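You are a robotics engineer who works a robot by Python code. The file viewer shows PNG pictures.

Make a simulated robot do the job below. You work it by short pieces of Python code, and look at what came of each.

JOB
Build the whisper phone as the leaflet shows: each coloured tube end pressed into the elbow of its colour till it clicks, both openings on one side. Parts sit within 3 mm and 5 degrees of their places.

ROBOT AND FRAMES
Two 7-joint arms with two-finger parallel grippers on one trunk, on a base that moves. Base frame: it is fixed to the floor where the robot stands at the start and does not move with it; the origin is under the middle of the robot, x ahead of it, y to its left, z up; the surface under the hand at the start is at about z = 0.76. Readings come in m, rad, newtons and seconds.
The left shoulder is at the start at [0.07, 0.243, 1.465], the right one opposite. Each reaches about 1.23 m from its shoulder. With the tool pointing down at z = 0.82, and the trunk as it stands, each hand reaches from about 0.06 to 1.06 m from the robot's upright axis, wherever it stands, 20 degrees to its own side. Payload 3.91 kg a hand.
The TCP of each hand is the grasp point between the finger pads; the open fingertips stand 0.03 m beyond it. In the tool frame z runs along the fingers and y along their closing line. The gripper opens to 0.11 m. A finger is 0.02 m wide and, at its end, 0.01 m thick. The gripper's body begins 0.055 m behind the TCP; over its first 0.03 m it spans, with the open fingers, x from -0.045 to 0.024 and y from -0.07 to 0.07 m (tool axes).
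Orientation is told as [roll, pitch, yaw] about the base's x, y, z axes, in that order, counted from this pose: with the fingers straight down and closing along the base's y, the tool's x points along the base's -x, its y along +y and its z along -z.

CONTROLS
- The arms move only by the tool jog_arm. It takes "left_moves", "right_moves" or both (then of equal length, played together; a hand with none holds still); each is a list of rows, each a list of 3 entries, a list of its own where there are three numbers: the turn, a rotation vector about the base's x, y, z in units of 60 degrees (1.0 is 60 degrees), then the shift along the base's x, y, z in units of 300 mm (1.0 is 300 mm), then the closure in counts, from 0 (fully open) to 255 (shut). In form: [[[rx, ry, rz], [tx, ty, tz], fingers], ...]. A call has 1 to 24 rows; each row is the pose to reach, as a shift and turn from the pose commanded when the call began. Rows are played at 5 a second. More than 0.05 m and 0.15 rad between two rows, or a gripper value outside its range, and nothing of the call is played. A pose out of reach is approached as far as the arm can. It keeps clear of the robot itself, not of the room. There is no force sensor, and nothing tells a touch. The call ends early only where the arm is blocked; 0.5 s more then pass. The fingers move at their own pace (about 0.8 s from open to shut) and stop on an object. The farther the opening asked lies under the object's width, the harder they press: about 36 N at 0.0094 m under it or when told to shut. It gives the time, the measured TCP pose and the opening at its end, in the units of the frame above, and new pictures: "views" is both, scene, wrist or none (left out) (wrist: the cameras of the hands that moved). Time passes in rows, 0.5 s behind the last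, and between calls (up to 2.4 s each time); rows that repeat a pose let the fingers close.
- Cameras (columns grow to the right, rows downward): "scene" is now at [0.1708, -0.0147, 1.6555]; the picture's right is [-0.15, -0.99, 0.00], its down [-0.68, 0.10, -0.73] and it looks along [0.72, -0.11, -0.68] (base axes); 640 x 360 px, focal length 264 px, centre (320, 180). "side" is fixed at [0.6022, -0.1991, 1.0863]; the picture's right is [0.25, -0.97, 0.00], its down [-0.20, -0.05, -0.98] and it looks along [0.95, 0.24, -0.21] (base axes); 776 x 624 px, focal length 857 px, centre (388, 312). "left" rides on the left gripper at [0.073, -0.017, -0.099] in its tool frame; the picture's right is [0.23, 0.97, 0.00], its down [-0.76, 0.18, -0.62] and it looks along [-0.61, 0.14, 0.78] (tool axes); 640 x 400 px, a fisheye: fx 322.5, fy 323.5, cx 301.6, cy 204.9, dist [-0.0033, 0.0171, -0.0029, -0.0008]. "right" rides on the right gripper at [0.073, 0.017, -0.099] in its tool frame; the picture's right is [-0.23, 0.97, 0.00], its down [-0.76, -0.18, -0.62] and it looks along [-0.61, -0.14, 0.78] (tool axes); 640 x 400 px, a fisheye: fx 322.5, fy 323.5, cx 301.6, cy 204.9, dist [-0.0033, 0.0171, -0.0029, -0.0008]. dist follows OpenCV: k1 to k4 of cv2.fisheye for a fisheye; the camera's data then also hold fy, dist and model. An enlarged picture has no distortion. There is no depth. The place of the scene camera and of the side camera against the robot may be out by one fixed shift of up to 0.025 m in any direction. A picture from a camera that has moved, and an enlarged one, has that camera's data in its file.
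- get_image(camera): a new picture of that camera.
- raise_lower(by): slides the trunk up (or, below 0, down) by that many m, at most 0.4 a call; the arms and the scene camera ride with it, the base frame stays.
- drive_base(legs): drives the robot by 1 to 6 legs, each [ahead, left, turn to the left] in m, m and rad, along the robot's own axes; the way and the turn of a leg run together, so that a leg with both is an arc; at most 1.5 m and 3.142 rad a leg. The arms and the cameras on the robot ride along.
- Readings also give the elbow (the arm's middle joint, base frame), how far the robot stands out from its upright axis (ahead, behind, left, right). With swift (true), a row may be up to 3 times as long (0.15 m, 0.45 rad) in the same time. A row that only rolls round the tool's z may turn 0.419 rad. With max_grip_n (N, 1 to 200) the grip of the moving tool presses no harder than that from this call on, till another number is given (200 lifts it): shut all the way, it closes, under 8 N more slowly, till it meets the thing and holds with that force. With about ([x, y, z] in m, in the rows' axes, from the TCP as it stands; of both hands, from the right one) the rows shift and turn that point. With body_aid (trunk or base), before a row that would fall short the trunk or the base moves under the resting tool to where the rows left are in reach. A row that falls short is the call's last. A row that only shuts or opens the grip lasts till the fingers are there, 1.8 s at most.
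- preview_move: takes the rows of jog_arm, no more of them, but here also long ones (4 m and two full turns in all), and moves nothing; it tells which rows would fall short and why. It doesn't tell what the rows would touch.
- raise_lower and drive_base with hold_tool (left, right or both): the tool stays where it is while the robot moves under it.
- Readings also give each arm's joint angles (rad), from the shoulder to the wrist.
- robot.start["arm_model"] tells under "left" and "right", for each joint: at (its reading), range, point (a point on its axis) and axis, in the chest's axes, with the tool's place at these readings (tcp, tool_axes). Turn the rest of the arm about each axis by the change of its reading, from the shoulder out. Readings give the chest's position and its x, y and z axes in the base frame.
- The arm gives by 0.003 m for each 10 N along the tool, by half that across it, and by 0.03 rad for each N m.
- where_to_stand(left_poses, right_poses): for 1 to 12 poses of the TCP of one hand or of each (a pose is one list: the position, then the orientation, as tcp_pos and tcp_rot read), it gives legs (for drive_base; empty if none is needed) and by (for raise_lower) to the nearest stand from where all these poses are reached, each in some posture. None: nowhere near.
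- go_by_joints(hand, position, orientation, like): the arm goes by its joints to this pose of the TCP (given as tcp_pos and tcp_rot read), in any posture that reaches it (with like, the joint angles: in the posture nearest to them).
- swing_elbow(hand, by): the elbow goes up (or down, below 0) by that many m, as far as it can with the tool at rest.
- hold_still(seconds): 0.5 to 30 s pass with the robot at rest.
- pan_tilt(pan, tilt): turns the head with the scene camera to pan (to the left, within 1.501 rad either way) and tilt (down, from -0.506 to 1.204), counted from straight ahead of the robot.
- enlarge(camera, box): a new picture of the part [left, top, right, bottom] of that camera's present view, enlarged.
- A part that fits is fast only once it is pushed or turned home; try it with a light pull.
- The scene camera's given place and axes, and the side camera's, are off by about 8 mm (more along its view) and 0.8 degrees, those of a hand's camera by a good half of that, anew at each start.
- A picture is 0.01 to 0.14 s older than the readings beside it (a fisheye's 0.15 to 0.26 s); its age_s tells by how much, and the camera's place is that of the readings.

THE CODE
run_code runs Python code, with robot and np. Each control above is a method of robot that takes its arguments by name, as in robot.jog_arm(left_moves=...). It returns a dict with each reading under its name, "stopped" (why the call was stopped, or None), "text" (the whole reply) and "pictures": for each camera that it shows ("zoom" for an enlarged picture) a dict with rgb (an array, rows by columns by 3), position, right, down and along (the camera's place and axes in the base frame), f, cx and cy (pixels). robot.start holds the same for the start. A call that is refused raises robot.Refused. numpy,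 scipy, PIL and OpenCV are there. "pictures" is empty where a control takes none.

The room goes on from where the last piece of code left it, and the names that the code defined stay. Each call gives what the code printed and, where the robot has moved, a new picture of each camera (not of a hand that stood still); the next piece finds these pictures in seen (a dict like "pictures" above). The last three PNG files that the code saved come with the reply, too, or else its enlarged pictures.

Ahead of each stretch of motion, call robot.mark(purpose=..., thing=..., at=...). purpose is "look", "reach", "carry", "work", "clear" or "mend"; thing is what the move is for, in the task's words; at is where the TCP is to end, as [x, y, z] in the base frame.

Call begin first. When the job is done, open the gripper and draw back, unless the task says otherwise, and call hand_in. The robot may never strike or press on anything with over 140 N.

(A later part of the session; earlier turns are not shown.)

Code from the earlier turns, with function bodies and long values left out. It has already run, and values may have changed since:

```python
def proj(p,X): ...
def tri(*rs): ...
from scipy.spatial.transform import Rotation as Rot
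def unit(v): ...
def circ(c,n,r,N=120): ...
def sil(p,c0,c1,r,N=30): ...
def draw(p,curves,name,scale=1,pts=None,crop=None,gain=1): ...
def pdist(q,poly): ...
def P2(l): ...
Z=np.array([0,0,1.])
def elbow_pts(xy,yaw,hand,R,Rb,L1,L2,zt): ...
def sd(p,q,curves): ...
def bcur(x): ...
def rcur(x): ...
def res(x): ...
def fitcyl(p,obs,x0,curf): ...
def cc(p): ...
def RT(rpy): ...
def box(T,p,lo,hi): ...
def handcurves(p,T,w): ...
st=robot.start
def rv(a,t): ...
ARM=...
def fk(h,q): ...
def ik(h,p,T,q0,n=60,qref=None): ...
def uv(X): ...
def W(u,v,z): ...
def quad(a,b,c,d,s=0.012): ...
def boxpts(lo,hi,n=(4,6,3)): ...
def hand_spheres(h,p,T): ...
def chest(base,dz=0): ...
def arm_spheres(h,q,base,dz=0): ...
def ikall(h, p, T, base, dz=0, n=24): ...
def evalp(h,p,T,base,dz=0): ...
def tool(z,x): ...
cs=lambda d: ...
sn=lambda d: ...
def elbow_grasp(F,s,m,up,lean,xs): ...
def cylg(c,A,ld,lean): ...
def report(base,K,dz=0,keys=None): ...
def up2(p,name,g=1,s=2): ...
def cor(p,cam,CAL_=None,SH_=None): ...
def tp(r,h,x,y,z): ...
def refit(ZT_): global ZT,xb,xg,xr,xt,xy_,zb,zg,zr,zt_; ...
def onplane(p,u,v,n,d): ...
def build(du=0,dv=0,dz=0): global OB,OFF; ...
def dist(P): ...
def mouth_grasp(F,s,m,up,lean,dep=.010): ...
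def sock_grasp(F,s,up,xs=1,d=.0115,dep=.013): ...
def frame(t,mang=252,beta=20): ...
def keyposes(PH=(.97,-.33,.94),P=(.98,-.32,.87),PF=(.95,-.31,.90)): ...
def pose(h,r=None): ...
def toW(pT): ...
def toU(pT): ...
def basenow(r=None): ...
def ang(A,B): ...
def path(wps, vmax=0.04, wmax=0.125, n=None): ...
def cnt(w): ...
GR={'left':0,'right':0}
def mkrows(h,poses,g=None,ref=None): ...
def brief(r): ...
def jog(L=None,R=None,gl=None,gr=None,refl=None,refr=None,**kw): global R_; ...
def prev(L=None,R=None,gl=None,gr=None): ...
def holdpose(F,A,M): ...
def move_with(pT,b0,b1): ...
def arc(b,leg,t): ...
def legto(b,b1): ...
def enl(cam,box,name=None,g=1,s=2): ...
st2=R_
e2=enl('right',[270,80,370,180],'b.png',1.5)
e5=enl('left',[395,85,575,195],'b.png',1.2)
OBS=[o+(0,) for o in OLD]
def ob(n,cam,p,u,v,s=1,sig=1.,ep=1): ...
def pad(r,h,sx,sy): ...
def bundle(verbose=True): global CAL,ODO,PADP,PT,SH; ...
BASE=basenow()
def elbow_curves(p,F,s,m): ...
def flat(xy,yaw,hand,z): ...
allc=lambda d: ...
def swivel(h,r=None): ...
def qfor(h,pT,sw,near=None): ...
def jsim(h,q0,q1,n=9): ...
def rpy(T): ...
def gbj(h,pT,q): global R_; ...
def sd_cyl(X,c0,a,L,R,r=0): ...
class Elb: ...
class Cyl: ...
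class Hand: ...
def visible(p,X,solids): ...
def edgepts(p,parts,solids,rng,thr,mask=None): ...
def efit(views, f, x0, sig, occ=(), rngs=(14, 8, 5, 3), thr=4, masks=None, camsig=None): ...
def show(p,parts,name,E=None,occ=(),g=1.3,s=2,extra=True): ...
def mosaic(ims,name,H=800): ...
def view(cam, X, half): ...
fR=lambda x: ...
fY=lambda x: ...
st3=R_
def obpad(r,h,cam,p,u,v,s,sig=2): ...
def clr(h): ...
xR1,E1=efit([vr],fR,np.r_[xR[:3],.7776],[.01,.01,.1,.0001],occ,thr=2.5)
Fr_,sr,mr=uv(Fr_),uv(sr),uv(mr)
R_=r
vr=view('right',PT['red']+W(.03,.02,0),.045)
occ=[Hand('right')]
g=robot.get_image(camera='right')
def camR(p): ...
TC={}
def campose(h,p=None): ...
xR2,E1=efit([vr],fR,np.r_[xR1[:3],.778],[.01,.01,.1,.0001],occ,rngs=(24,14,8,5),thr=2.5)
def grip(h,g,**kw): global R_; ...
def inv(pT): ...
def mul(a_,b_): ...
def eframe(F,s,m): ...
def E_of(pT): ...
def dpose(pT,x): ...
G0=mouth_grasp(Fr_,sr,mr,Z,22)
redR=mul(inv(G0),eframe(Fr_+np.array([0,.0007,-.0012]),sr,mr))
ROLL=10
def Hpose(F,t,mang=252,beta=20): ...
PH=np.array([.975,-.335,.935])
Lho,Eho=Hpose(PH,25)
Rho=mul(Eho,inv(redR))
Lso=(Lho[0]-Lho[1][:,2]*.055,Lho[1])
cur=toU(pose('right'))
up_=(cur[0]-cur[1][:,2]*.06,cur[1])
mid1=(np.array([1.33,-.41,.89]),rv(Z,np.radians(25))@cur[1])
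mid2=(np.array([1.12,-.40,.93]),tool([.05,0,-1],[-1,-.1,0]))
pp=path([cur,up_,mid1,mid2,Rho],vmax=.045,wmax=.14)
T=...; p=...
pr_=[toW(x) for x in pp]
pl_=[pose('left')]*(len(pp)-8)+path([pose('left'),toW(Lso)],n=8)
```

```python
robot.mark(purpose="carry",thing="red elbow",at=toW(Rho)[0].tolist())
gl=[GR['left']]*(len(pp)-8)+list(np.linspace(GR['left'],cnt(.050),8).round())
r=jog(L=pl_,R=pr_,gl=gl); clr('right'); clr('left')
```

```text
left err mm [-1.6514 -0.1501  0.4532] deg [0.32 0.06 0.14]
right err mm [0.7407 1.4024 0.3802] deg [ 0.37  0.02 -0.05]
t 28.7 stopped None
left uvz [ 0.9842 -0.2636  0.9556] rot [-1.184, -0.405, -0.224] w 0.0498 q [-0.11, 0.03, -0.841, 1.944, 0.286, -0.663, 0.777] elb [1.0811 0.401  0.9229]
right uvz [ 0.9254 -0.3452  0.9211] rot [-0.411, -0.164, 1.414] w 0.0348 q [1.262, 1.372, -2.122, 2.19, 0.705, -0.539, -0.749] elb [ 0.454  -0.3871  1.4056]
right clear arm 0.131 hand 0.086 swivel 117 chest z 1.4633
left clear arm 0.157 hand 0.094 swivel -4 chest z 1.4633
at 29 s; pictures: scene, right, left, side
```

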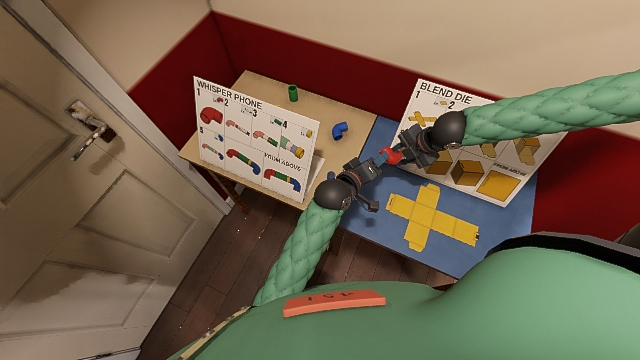

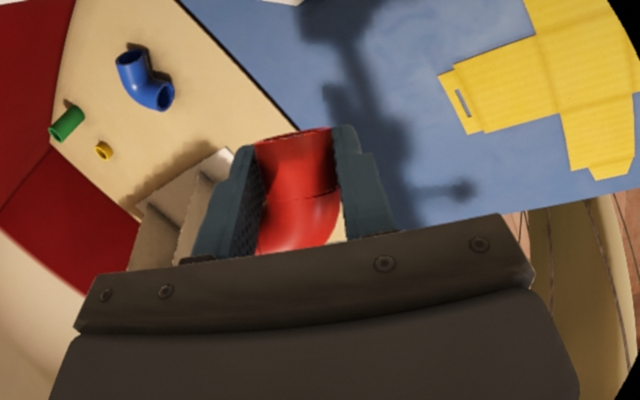

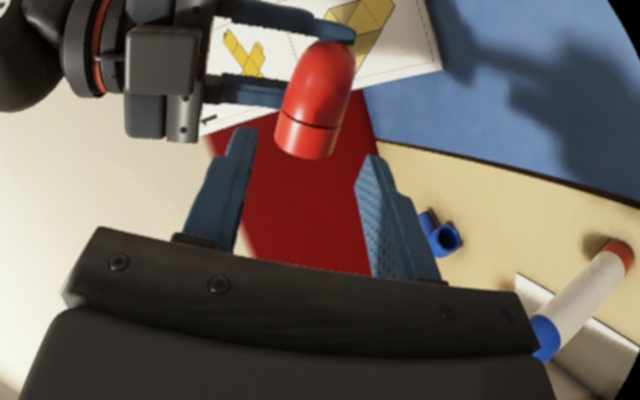

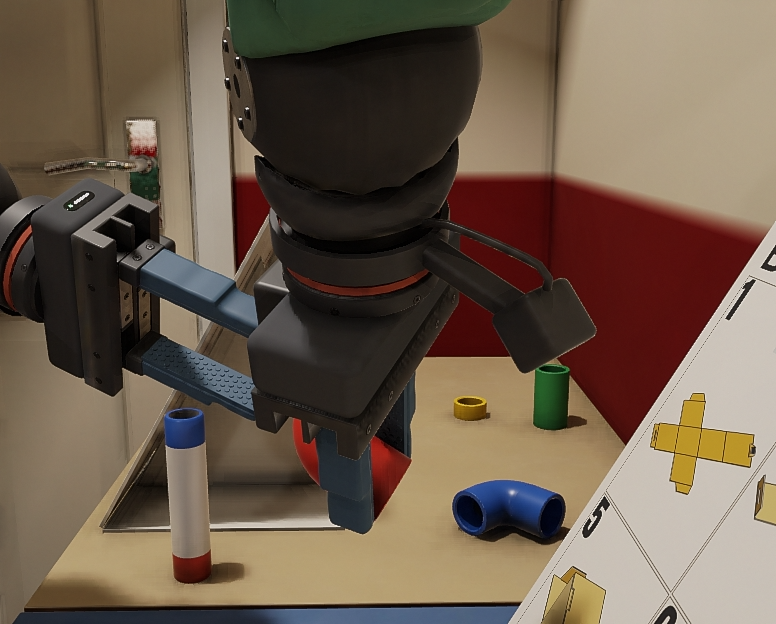

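```python
st4=R_
h1=enl('left',[220,30,400,210],'a.png',1.6); h2=enl('right',[40,30,190,180],'b.png',1.2); h3=enl('left',[400,190,640,380],'c.png',1.2)
```

```text
at 29 s; pictures: a.png, b.png, c.png
```

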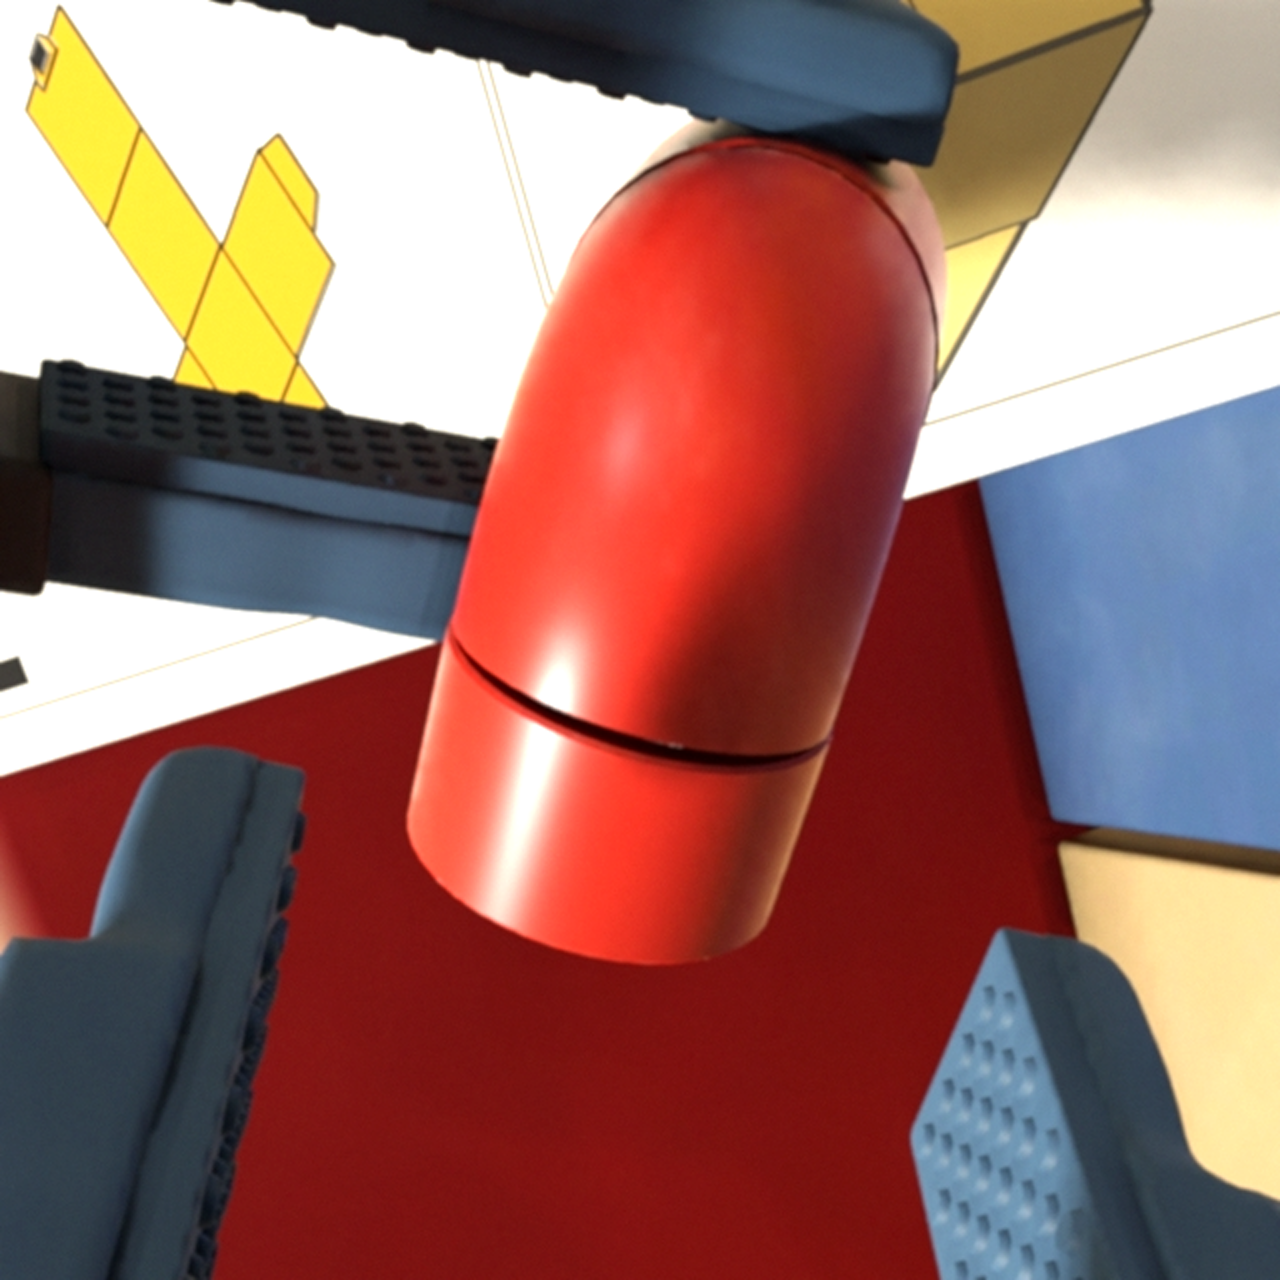

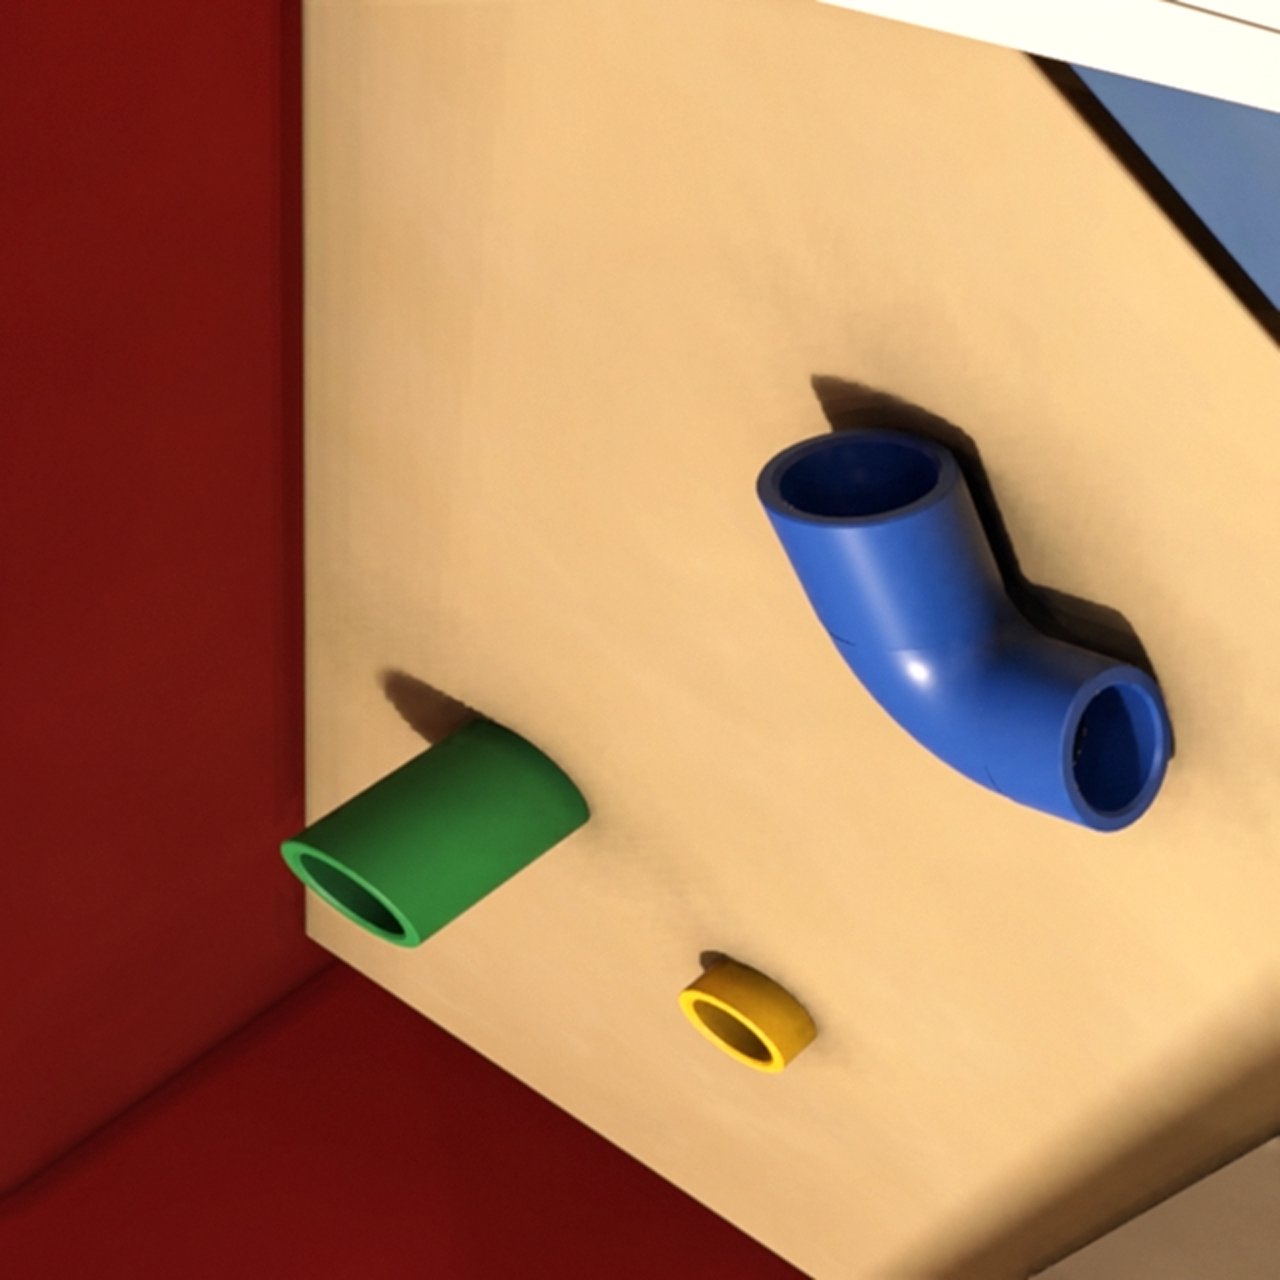

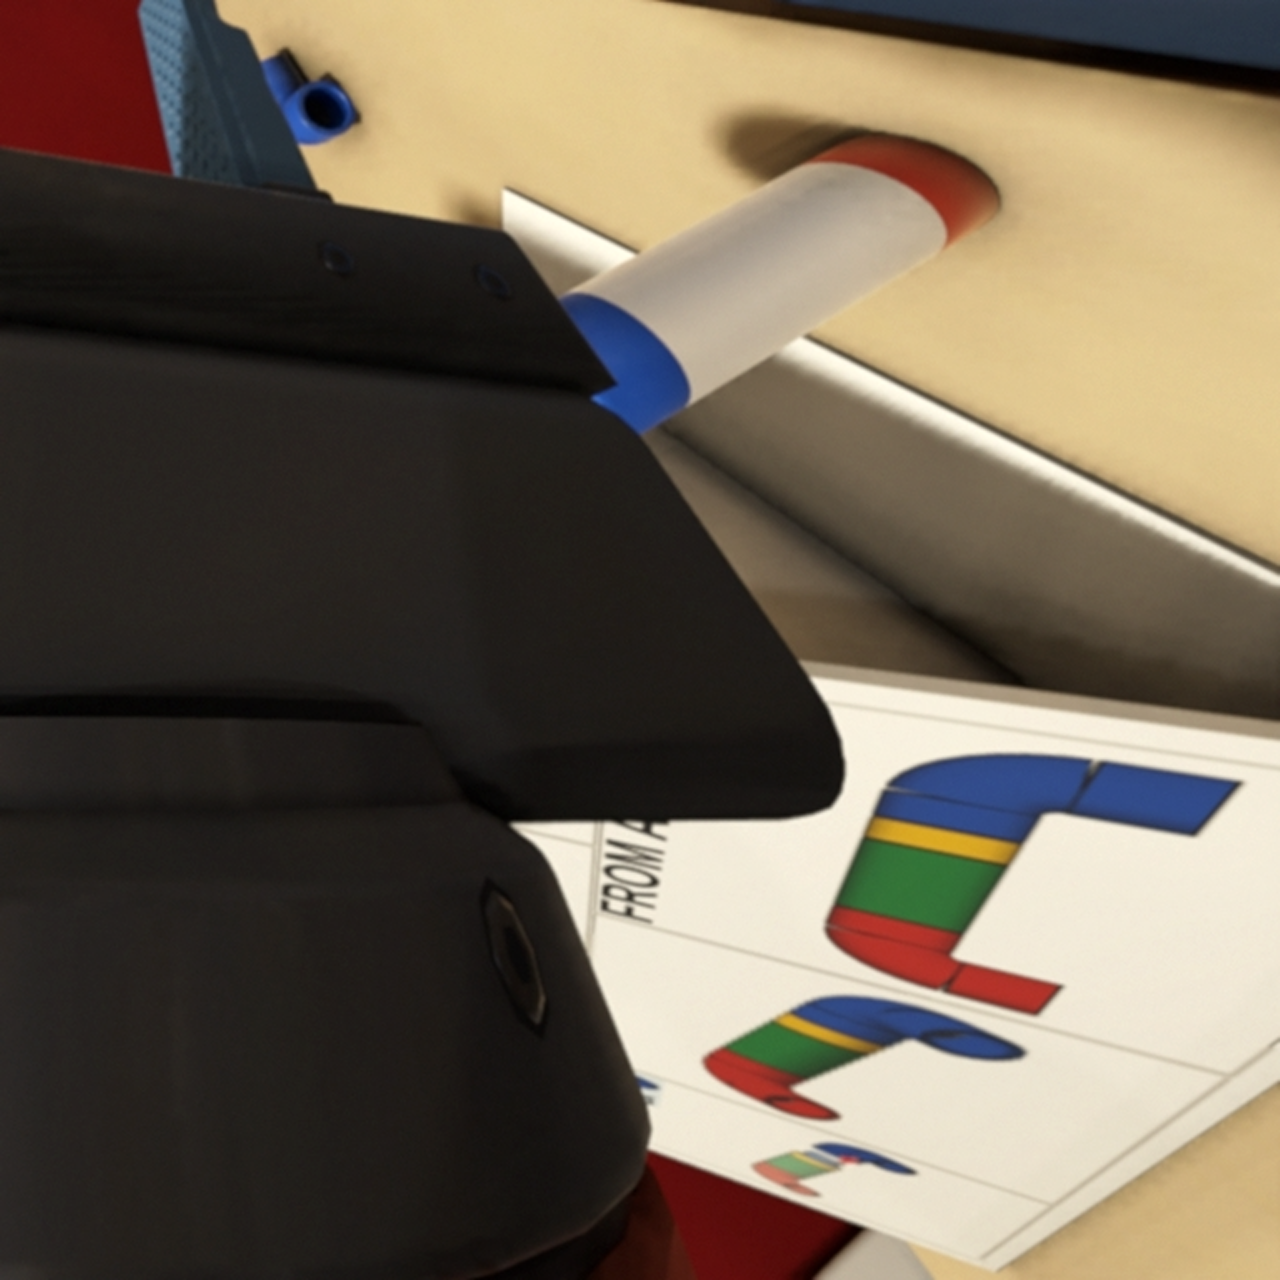

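```python
TC['left']=(np.array([.073,-.017,-.099]),TC['left'][1]); TC['right']=(np.array([.073,.017,-.099]),TC['right'][1])
def fixcam(p,h,r=None):
    P_,T_=pose(h,r); q=dict(p); q['position']=P_+T_@TC[h][0]; q['right'],q['down'],q['along']=(T_@TC[h][1]).T; return q
for q in[(303,770),(1003,928),(910,1137)]: obpad(st4,'left','left',h1,*q,2,2)
obpad(st4,'right','left',h1,933,166,2,3)
ob('blue','right',h2,1116,748,2,2);ob('green','right',h2,351,893,2,2);ob('yel','right',h2,731,1031,2,2);ob('Bfar','right',h2,306,932,2,2);ob('lb3','left',h3,503,188,2,1);ob('blue','left',h3,324,104,2,1)
def fixobs(sts):
    for i,o in enumerate(OBS):
        if o[1] in TC:
            s_=min(sts,key=lambda s_:np.linalg.norm(fixcam(o[2],o[1],s_)['position']-o[2]['position'])); OBS[i]=(o[0],o[1],fixcam(o[2],o[1],s_))+o[3:]
fixobs([st,st2,st3,st4])
# camera-to-camera noise of the head: loosen the scene sigmas
OBS=[o[:5]+(max(o[5],2.5),o[6]) if o[1]=='scene' else o for o in OBS]
bundle()
def view(cam,X,half):
    fx=(lambda p:fixcam(p,cam)) if cam in TC else (lambda p:p)
    p=cor(fx(robot.get_image(camera=cam)['pictures'][cam]),cam); X=np.array(X); d=unit(X-p['position']); e=unit(np.cross(d,p['down'])); f_=np.cross(d,e)
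    q=proj(p,np.array([X+half*(a_*e+b_*f_) for a_,b_ in[(1,0),(-1,0),(0,1),(0,-1),(.7,.7),(-.7,.7),(.7,-.7),(-.7,-.7)]])); Hh,Ww=p['rgb'].shape[:2]
    lo=np.clip(q.min(0),0,[Ww-8,Hh-8]); hi=np.clip(q.max(0),8,[Ww,Hh]); raw=fx(robot.enlarge(camera=cam,box=[int(lo[0]),int(lo[1]),int(np.ceil(hi[0])),int(np.ceil(hi[1]))])['pictures']['zoom'])
    c=cor(raw,cam); c['raw']=raw; c['cam']=cam; return c
E0=mul(pose('right'),redR); ctr=E0[0]+E0[1]@np.array([-.03,.015,0])
vl=view('left',ctr,.055); vr=view('right',ctr,.045); vs=view('side',ctr,.06); vc=view('scene',ctr,.08); occ=[Hand('left'),Hand('right')]
fE=lambda x:[E_of(dpose(E0,x))]
xE,E=efit([vl,vr,vs],fE,np.zeros(6),[.003]*3+[.05]*3,occ,rngs=(24,14,8,5,3),thr=2.5)
mosaic([show(vl,fE(xE)+occ,None,E[0]),show(vr,fE(xE)+occ,None,E[1])],'a.png'); mosaic([show(vs,fE(xE)+occ,None,E[2]),show(vc,fE(xE)+occ,None)],'b.png',600)
print('in left tool',mul(inv(pose('left')),dpose(E0,xE)),'want',mul(inv(Lso),Eho))
```

```text
[ 5.  1. -1.]
[7.9 1.  1. ]
[ 6.2 -1.   1. ]
[ 4.8 -1.   1. ]
scene [-0.0002 -0.0113  0.011   0.0082 -0.0079  0.0016]
side [ 0.0036  0.0041  0.0031 -0.0079  0.0037  0.0015]
left [-0.0048 -0.001  -0.0032 -0.0028  0.0073 -0.0087]
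right [ 0.0024  0.003  -0.0078 -0.0014 -0.0031 -0.0074]
shift [ 0.0009 -0.0086 -0.0092] odo [-0.0013 -0.0003 -0.0016] pad [-0.0001  0.0011 -0.0002]
A1 [ 0.6417 -0.0766  0.7615] [ 0.6033 -0.2317  0.7615] [0.0018 0.0022 0.0021]
Bfar [ 1.7679 -0.1588  0.76  ] [ 1.6749 -0.5876  0.76  ] [0.006 0.001 0.002]
Bnear [1.0466 0.1484 0.7595] [ 1.0511 -0.1129  0.7595] [0.0051 0.0041 0.0038]
blue [ 1.2195 -0.1228  0.7776] [ 1.1521 -0.4182  0.7776] [0.0004 0.0003 0.0006]
fin2 [1.5249 0.0695 0.7634] [ 1.4954 -0.3067  0.7634] [0.0015 0.001  0.0015]
green [ 1.4879 -0.1687  0.8218] [ 1.401  -0.5285  0.8218] [0.002  0.0006 0.0009]
la1 [ 0.6239 -0.2577  0.7652] [ 0.5416 -0.4028  0.7652] [0.0021 0.002  0.0062]
la2 [ 0.6401 -0.2632  0.7807] [ 0.5559 -0.4122  0.7807] [0.0024 0.002  0.0066]
la3 [ 0.6533 -0.3067  0.853 ] [ 0.5581 -0.4576  0.853 ] [0.0039 0.0026 0.0094]
la4 [ 0.7265 -0.2401  0.7816] [ 0.6454 -0.411   0.7816] [0.0045 0.0019 0.008 ]
lb1 [1.1589 0.1602 0.7571] [ 1.1628 -0.1289  0.7571] [0.0042 0.0027 0.0026]
lb2 [1.1937 0.0149 1.0243] [ 1.1609 -0.2784  1.0243] [0.0026 0.0012 0.0009]
lb3 [ 1.2044 -0.0265  0.7625] [ 1.1611 -0.3212  0.7625] [0.0013 0.0006 0.0009]
lb4 [1.6144 0.0814 0.76  ] [ 1.5851 -0.3171  0.76  ] [0.0051 0.0017 0.0027]
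red [ 1.4724 -0.0165  0.7775] [ 1.4234 -0.3772  0.7775] [0.0008 0.0005 0.0007]
tube [1.1127 0.059  0.8795] [ 1.0932 -0.2158  0.8795] [0.0005 0.0004 0.0004]
yel [ 1.4968 -0.081   0.7765] [ 1.4312 -0.4457  0.7765] [0.0007 0.0005 0.0007]
[('lb2', 'scene', [1.0, -1.5]), ('red', 'right', [-1.5, -1.6]), ('fin2', 'right', [1.7, -1.6]), ('lb4', 'side', [1.6, -0.1]), ('f', 'side', [-2.0, 0.1]), ('f', 'side', [1.7, 0.8]), ('fin2', 'right', [0.1, 1.8]), ('lb3', 'left', [-0.1, 2.1]), ('blue', 'left', [0.9, 2.8])]
fit [ 0.0001 -0.0008 -0.0002  0.0087  0.0017  0.0069] n [162, 114, 69] med 0.53
in left tool (array([-0.0146,  0.001 ,  0.0729]), array([[-1.    ,  0.0022,  0.0027],
       [ 0.003 ,  0.1834,  0.983 ],
       [ 0.0016,  0.983 , -0.1834]])) want (array([-0.013, -0.   ,  0.074]), array([[-1.    ,  0.    , -0.    ],
       [ 0.    ,  0.1736,  0.9848],
       [ 0.    ,  0.9848, -0.1736]]))
at 29 s; pictures: a.png, b.png
```

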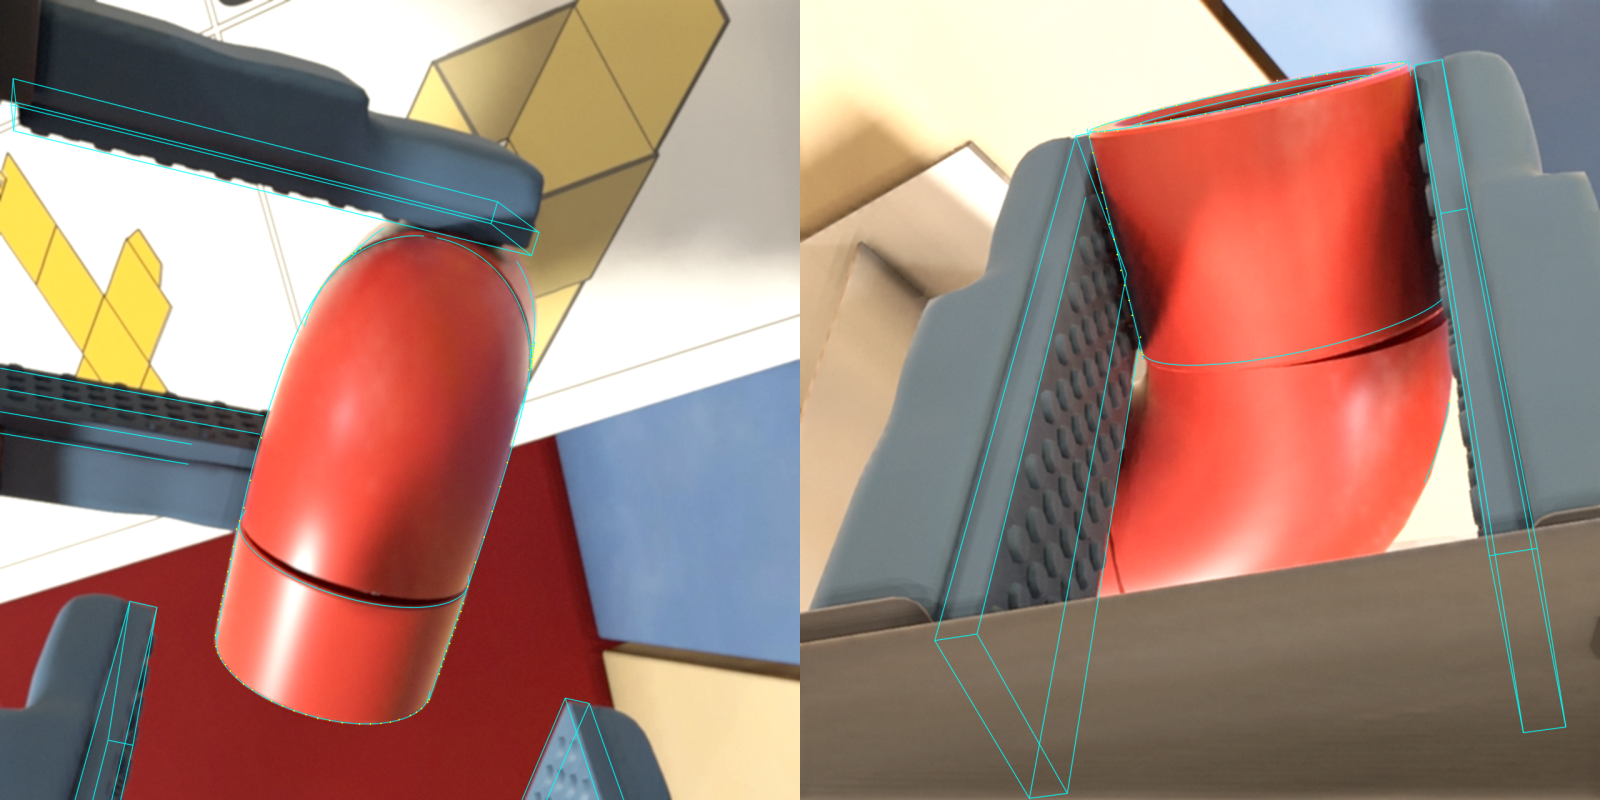

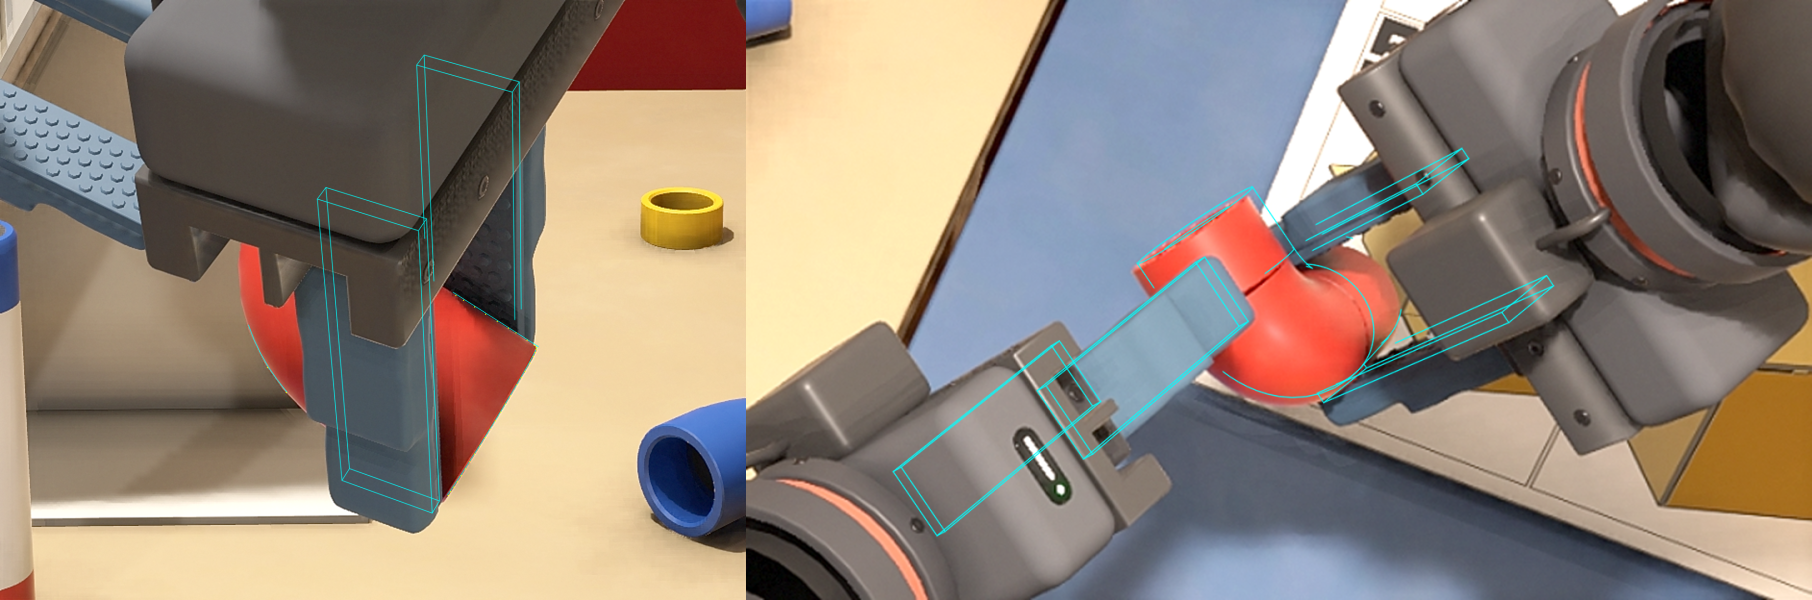

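```python
Ew=dpose(E0,xE); pL,TL=pose('left'); e=TL.T@(Ew[0]-pL); tgt=(pL+TL@(e-np.array([-.0125,0,.019])),TL)
robot.mark(purpose="reach",thing="red elbow (left hand takes it over)",at=tgt[0].tolist())
r=jog(L=path([(pL,TL),tgt],vmax=.018))
vl=view('left',ctr,.055); vc=view('scene',ctr,.07); occ=[Hand('left'),Hand('right')]
mosaic([show(vl,[E_of(Ew)]+occ,None),show(vc,[E_of(Ew)]+occ,None)],'a.png'); print(mul(inv(pose('left')),Ew)[0])
```

```text
left err mm [ 1.2036 -2.0252  2.2346] deg [0. 0. 0.]
t 30.1 stopped None
left uvz [ 0.9721 -0.3144  0.9391] rot [-1.184, -0.405, -0.224] w 0.0498 q [-0.056, -0.038, -0.848, 1.822, 0.288, -0.627, 0.766] elb [1.0773 0.3566 0.9227]
right uvz [ 0.9249 -0.3455  0.9214] rot [-0.411, -0.164, 1.413] w 0.0348 q [1.262, 1.374, -2.122, 2.192, 0.703, -0.539, -0.747] elb [ 0.4516 -0.3892  1.4053]
[-0.0098  0.0016  0.0183]
at 30 s; pictures: scene, left, side
```

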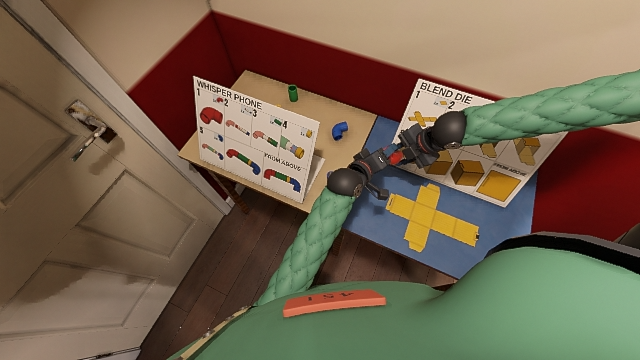

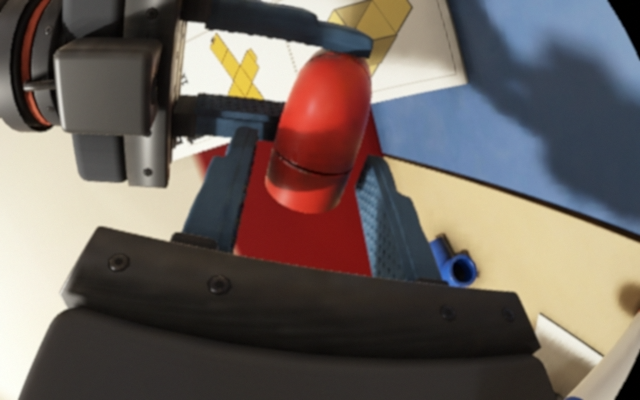

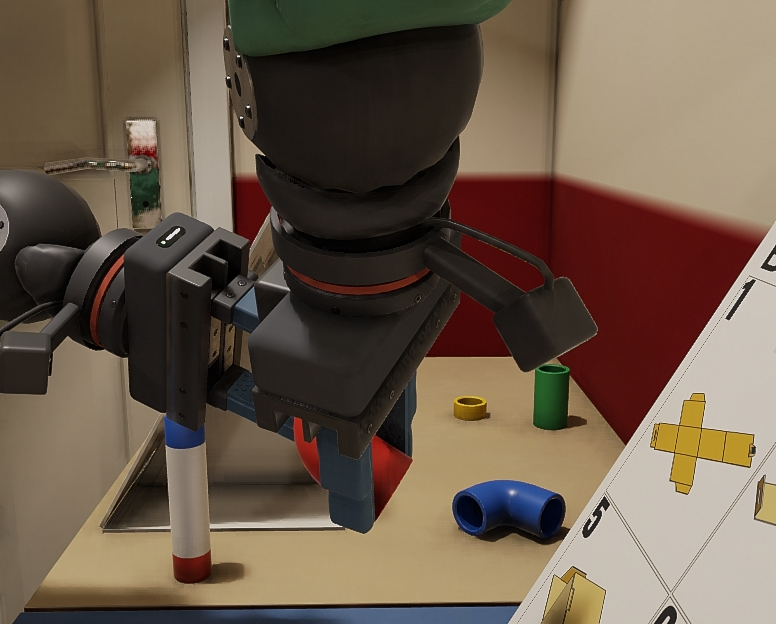

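View /workdir/runs/start0/a.png

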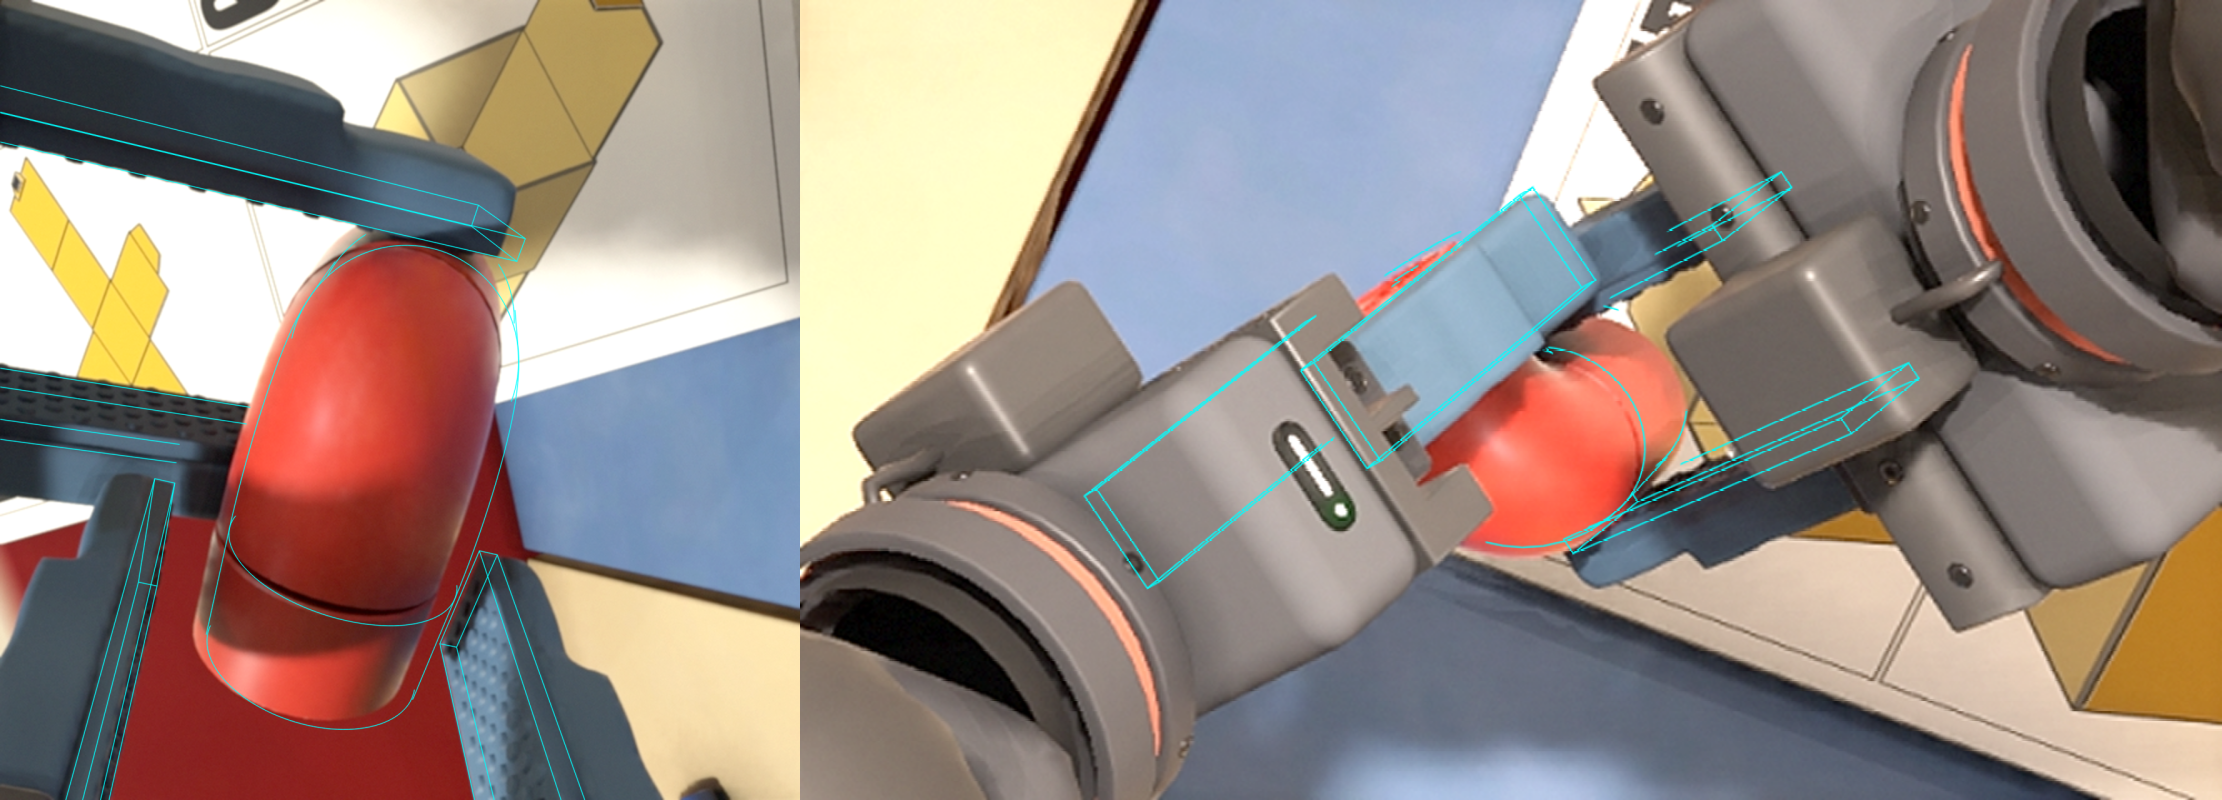

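```python
fE=lambda x:[E_of(dpose(Ew,x))]
xE,E=efit([vl],fE,np.zeros(6),[.003]*3+[.005]*3,occ,rngs=(24,14,8,5,3),thr=2.5)
print(mul(inv(pose('left')),dpose(Ew,xE)))
show(vl,fE(xE)+occ,'b.png',E[0],s=1);
p,T=campose('left'); print('tcp from camera data',uv(p),'reading',uv(pose('left')[0]),'target',uv(tgt[0]))
```

```text
fit [-0.0009 -0.0019  0.0016 -0.002  -0.0074  0.0245] n [156] med 0.34
(array([-0.01  , -0.0006,  0.0196]), array([[-0.9997, -0.021 ,  0.0086],
       [ 0.0044,  0.1926,  0.9813],
       [-0.0223,  0.9811, -0.1924]]))
tcp from camera data [ 0.9735 -0.3151  0.9368] reading [ 0.9721 -0.3144  0.9391] target [ 0.9709 -0.3123  0.9369]
at 30 s; pictures: b.png
```

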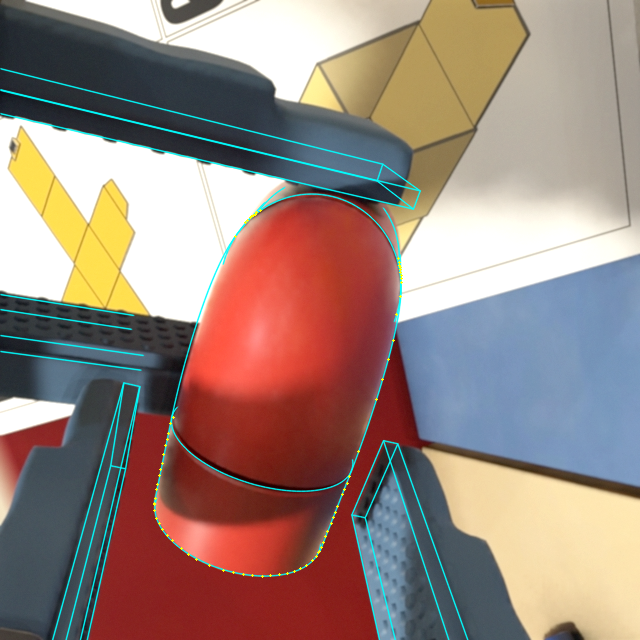

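```python
def nudge(h,ds,gs=None,rots=None,about=None,**kw):
    # rows of pure offsets (world metres) from the commanded pose
    global R_
    gs=gs or [GR[h]]*len(ds); rots=rots if rots is not None else [np.zeros(3)]*len(ds)
    rows=[[(np.array(w)/(np.pi/3)).tolist(),(np.array(d)/.3).tolist(),int(g)] for d,g,w in zip(ds,gs,rots)]
    if about is not None: kw['about']=[float(x) for x in about]
    p0=pose(h)[0]; r=robot.jog_arm(**{h+'_moves':rows},**kw); R_=r; GR[h]=int(gs[-1]); print('moved mm',uv(pose(h)[0]-p0)*1000,'asked',uv(ds[-1])*1000); brief(r); return r
pL,TL=pose('left'); d=TL@np.array([.0035,-.0005,0])
r=nudge('left',[d,d],[GR['left'],255])
vl=view('left',ctr,.055); occ=[Hand('left'),Hand('right')]
xE,E=efit([vl],fE,np.zeros(6),[.003]*3+[.005]*3,occ,rngs=(24,14,8,5,3),thr=2.5)
print(mul(inv(pose('left')),dpose(Ew,xE))); show(vl,fE(xE)+occ,'b.png',E[0],s=1);
```

```text
moved mm [-3.2669  2.5802 -2.3   ] asked [-3.1136  1.3771 -0.9535]
t 31.3 stopped None
left uvz [ 0.9688 -0.3118  0.9368] rot [-1.189, -0.411, -0.222] w 0.0344 q [-0.065, -0.038, -0.85, 1.82, 0.281, -0.616, 0.763] elb [1.0756 0.3567 0.9267]
right uvz [ 0.9239 -0.3457  0.9218] rot [-0.411, -0.165, 1.414] w 0.0348 q [1.262, 1.375, -2.124, 2.192, 0.707, -0.538, -0.752] elb [ 0.4528 -0.3869  1.405 ]
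fit [-0.0016  0.001   0.0007  0.0024  0.0057 -0.0007] n [133] med 0.25
(array([-0.013 , -0.    ,  0.0179]), array([[-0.9999,  0.0111,  0.0113],
       [ 0.0132,  0.1882,  0.982 ],
       [ 0.0088,  0.9821, -0.1883]]))
at 31 s; pictures: scene, left, side, b.png
```

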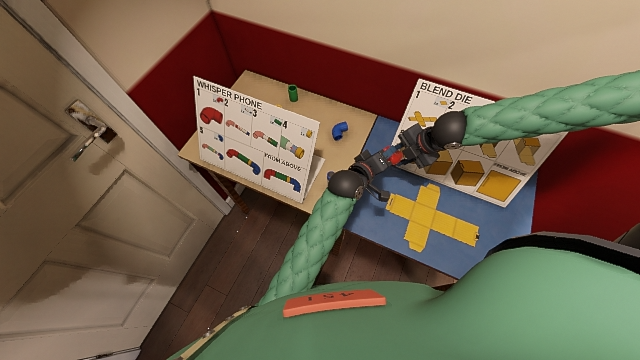

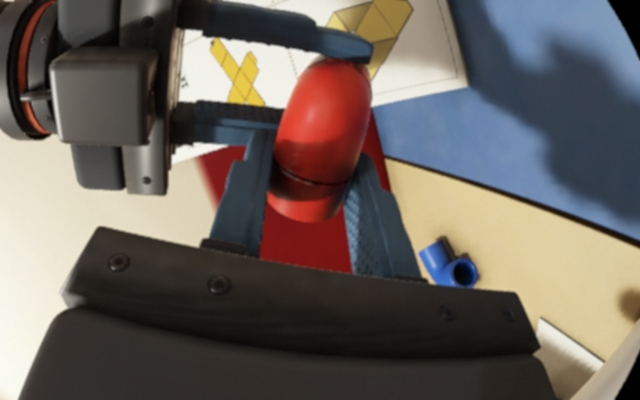

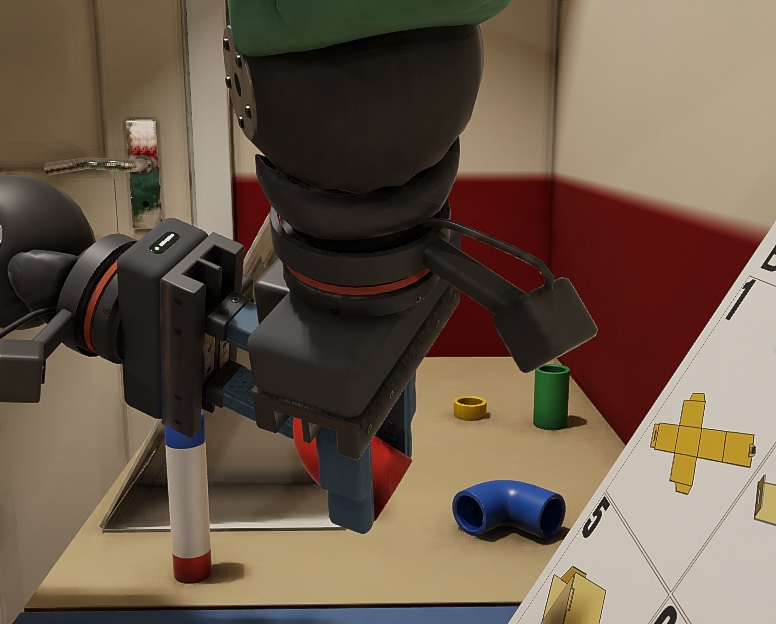

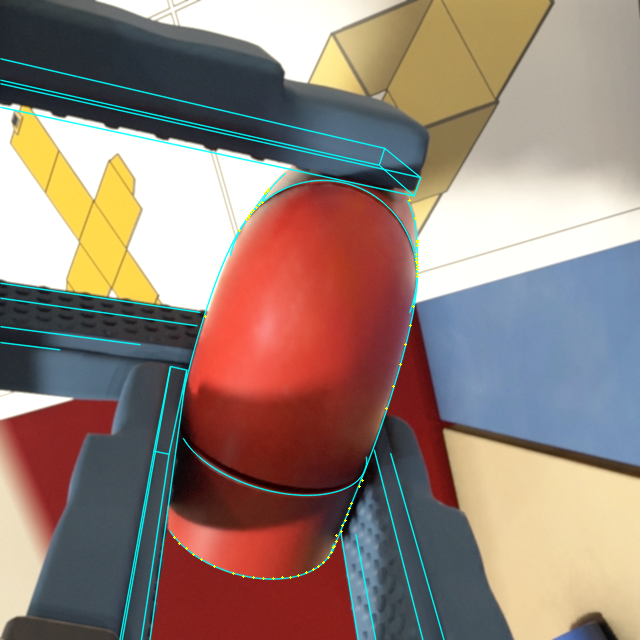

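```python
redL=mul(inv(pose('left')),dpose(Ew,xE))
def simq(h,q,poses,k0=0):
    c,Rc=chest(BASE); out=[]; q=np.array(q,float)
    for p,T in poses:
        q,e=ik(h,Rc.T@(p-c),Rc.T@T,q,n=30); out.append(q)
    return out
def swq(h,q): return swivel(h,{h+'_joint angles':q})
print('test carry',[round(swq('right',q)) for q in simq('right',[1.103,0.197,-1.726,0.855,1.772,-1.164,1.283],pp)][::3])
def cloud(h,pT,w,q,held=None):
    P,r_=hand_spheres(h,*pT); f=np.array([[0,s_*(w/2+.006),z] for s_ in(1,-1) for z in np.linspace(-.05,.022,7)]); A,ra,_=arm_spheres(h,q,BASE)
    P=np.vstack([P,pT[0]+f@pT[1].T,A]); r_=np.r_[r_,np.full(len(f),.011),ra]
    if held is not None: P=np.vstack([P,pT[0]+held[0]@pT[1].T]); r_=np.r_[r_,held[1]]
    return P,r_
def heldelb(E):
    loc=np.array([[-.01,0,0],[-.025,.001,0],[-.036,.007,0],[-.042,.022,0],[-.042,.037,0]]); return E[0]+loc@E[1].T,np.full(5,.02)
TUBEP=(np.array([[1.093,-.216,z] for z in np.linspace(.77,.87,6)]),np.full(6,.014))
def cd(a_,b_): return (np.linalg.norm(a_[0][:,None]-b_[0][None],axis=2)-a_[1][:,None]-b_[1][None]).min()
def check(Lp,Rp,hl=None,hr=None,wl=.035,wr=.05,extra=None,step=1):
    n=len(Lp or Rp); Lp=Lp or [toU(pose('left'))]*n; Rp=Rp or [toU(pose('right'))]*n
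    ql=simq('left',R_['left_joint angles'],Lp); qr=simq('right',R_['right_joint angles'],Rp)
    for i in sorted(set(range(0,n,step))|{n-1}):
        a_=cloud('left',Lp[i],wl,ql[i],hl); b_=cloud('right',Rp[i],wr,qr[i],hr); mg=lambda h,q:np.minimum(q-ARM[h]['rng'][:,0],ARM[h]['rng'][:,1]-q).min()
        print(i,Lp[i][0].round(3),Rp[i][0].round(3),'LR %.0f Lroom %.0f Rroom %.0f'%(1e3*cd(a_,b_),1e3*(dist(a_[0])-a_[1]).min(),1e3*(dist(b_[0])-b_[1]).min()),'sw %.0f %.0f mg %.2f %.2f q6L %.2f'%(swq('left',ql[i]),swq('right',qr[i]),mg('left',ql[i]),mg('right',qr[i]),ql[i][5]),'' if extra is None else 'x %.0f %.0f'%(1e3*cd(a_,extra),1e3*cd(b_,extra)))
tubeB=np.array([1.0932,-.2158,.76]); ld=np.array([cs(190),sn(190),0])
zt=-Z*cs(12)-ld*sn(12); Gt=(tubeB+Z*(.1195-.040)-zt*.03,tool(zt,ld)); print(Gt[0])
preT=(Gt[0]+Z*.062,Gt[1])
cR=toU(pose('right')); cL=toU(pose('left')); La=Hpose([.85,-.28,.87],90)[0]
out=(cR[0]-cR[1][:,2]*.065,cR[1]); m1=(np.array([1.04,-.37,1.01]),tool([0.2,0,-1],[cs(225),sn(225),0]))
pr_=[cR]+path([cR,out,m1,preT],vmax=.03,wmax=.1); n=len(pr_); print(n)
pl_=[cL]*4+path([cL,La],n=11); pl_+=[La]*(n-len(pl_))
check(pl_,pr_,hl=heldelb(redL),extra=TUBEP); check([La],[Gt],hl=heldelb(redL))
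```

```text
test carry [92, 95, 99, 101, 103, 105, 109, 115]
[ 1.0871 -0.2169  0.8688]
18
0 [ 0.969 -0.312  0.937] [ 0.924 -0.346  0.922] LR -1 Lroom 95 Rroom 86 sw -5 118 mg 0.35 0.34 q6L -0.61 x 64 176
1 [ 0.969 -0.312  0.937] [ 0.916 -0.345  0.933] LR 2 Lroom 95 Rroom 92 sw -5 117 mg 0.35 0.32 q6L -0.61 x 64 184
2 [ 0.969 -0.312  0.937] [ 0.903 -0.345  0.959] LR 4 Lroom 95 Rroom 104 sw -5 116 mg 0.35 0.28 q6L -0.61 x 64 201
3 [ 0.969 -0.312  0.937] [ 0.899 -0.345  0.985] LR 18 Lroom 95 Rroom 118 sw -5 114 mg 0.35 0.24 q6L -0.61 x 64 214
4 [ 0.963 -0.309  0.933] [ 0.925 -0.35   0.995] LR 19 Lroom 95 Rroom 122 sw -4 111 mg 0.36 0.25 q6L -0.60 x 66 207
5 [ 0.951 -0.304  0.926] [ 0.952 -0.356  1.001] LR 16 Lroom 95 Rroom 123 sw -3 109 mg 0.38 0.26 q6L -0.57 x 70 199
6 [ 0.94  -0.298  0.918] [ 0.98  -0.361  1.005] LR 41 Lroom 95 Rroom 110 sw -1 108 mg 0.40 0.29 q6L -0.55 x 75 187
7 [ 0.928 -0.293  0.91 ] [ 1.007 -0.366  1.008] LR 74 Lroom 88 Rroom 92 sw -0 107 mg 0.41 0.32 q6L -0.53 x 82 175
8 [ 0.917 -0.287  0.903] [ 1.033 -0.369  1.01 ] LR 94 Lroom 79 Rroom 78 sw 1 106 mg 0.42 0.35 q6L -0.51 x 90 166
9 [ 0.905 -0.282  0.895] [ 1.046 -0.369  1.009] LR 102 Lroom 70 Rroom 71 sw 1 106 mg 0.43 0.37 q6L -0.50 x 100 159
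10 [ 0.893 -0.276  0.888] [ 1.057 -0.36   1.005] LR 107 Lroom 62 Rroom 66 sw 2 105 mg 0.44 0.38 q6L -0.48 x 110 145
11 [ 0.882 -0.271  0.88 ] [ 1.067 -0.343  0.997] LR 114 Lroom 54 Rroom 62 sw 2 105 mg 0.44 0.37 q6L -0.47 x 120 124
12 [ 0.87  -0.265  0.873] [ 1.075 -0.32   0.986] LR 125 Lroom 47 Rroom 60 sw 3 104 mg 0.45 0.36 q6L -0.46 x 130 98
13 [ 0.861 -0.261  0.867] [ 1.08  -0.295  0.973] LR 127 Lroom 41 Rroom 47 sw 3 103 mg 0.45 0.34 q6L -0.45 x 137 72
14 [ 0.857 -0.259  0.864] [ 1.084 -0.27   0.96 ] LR 120 Lroom 39 Rroom 36 sw 3 103 mg 0.45 0.33 q6L -0.45 x 141 48
15 [ 0.857 -0.259  0.864] [ 1.086 -0.245  0.947] LR 96 Lroom 39 Rroom 34 sw 3 102 mg 0.45 0.31 q6L -0.45 x 141 30
16 [ 0.857 -0.259  0.864] [ 1.087 -0.226  0.936] LR 78 Lroom 39 Rroom 31 sw 3 101 mg 0.45 0.31 q6L -0.45 x 141 25
17 [ 0.857 -0.259  0.864] [ 1.087 -0.217  0.931] LR 71 Lroom 39 Rroom 31 sw 3 100 mg 0.45 0.30 q6L -0.45 x 141 25
0 [ 0.857 -0.259  0.864] [ 1.087 -0.217  0.869] LR 32 Lroom 39 Rroom 38 sw 2 97 mg 0.45 0.40 q6L -0.45
at 31 s; pictures: none, as the robot has not moved
```

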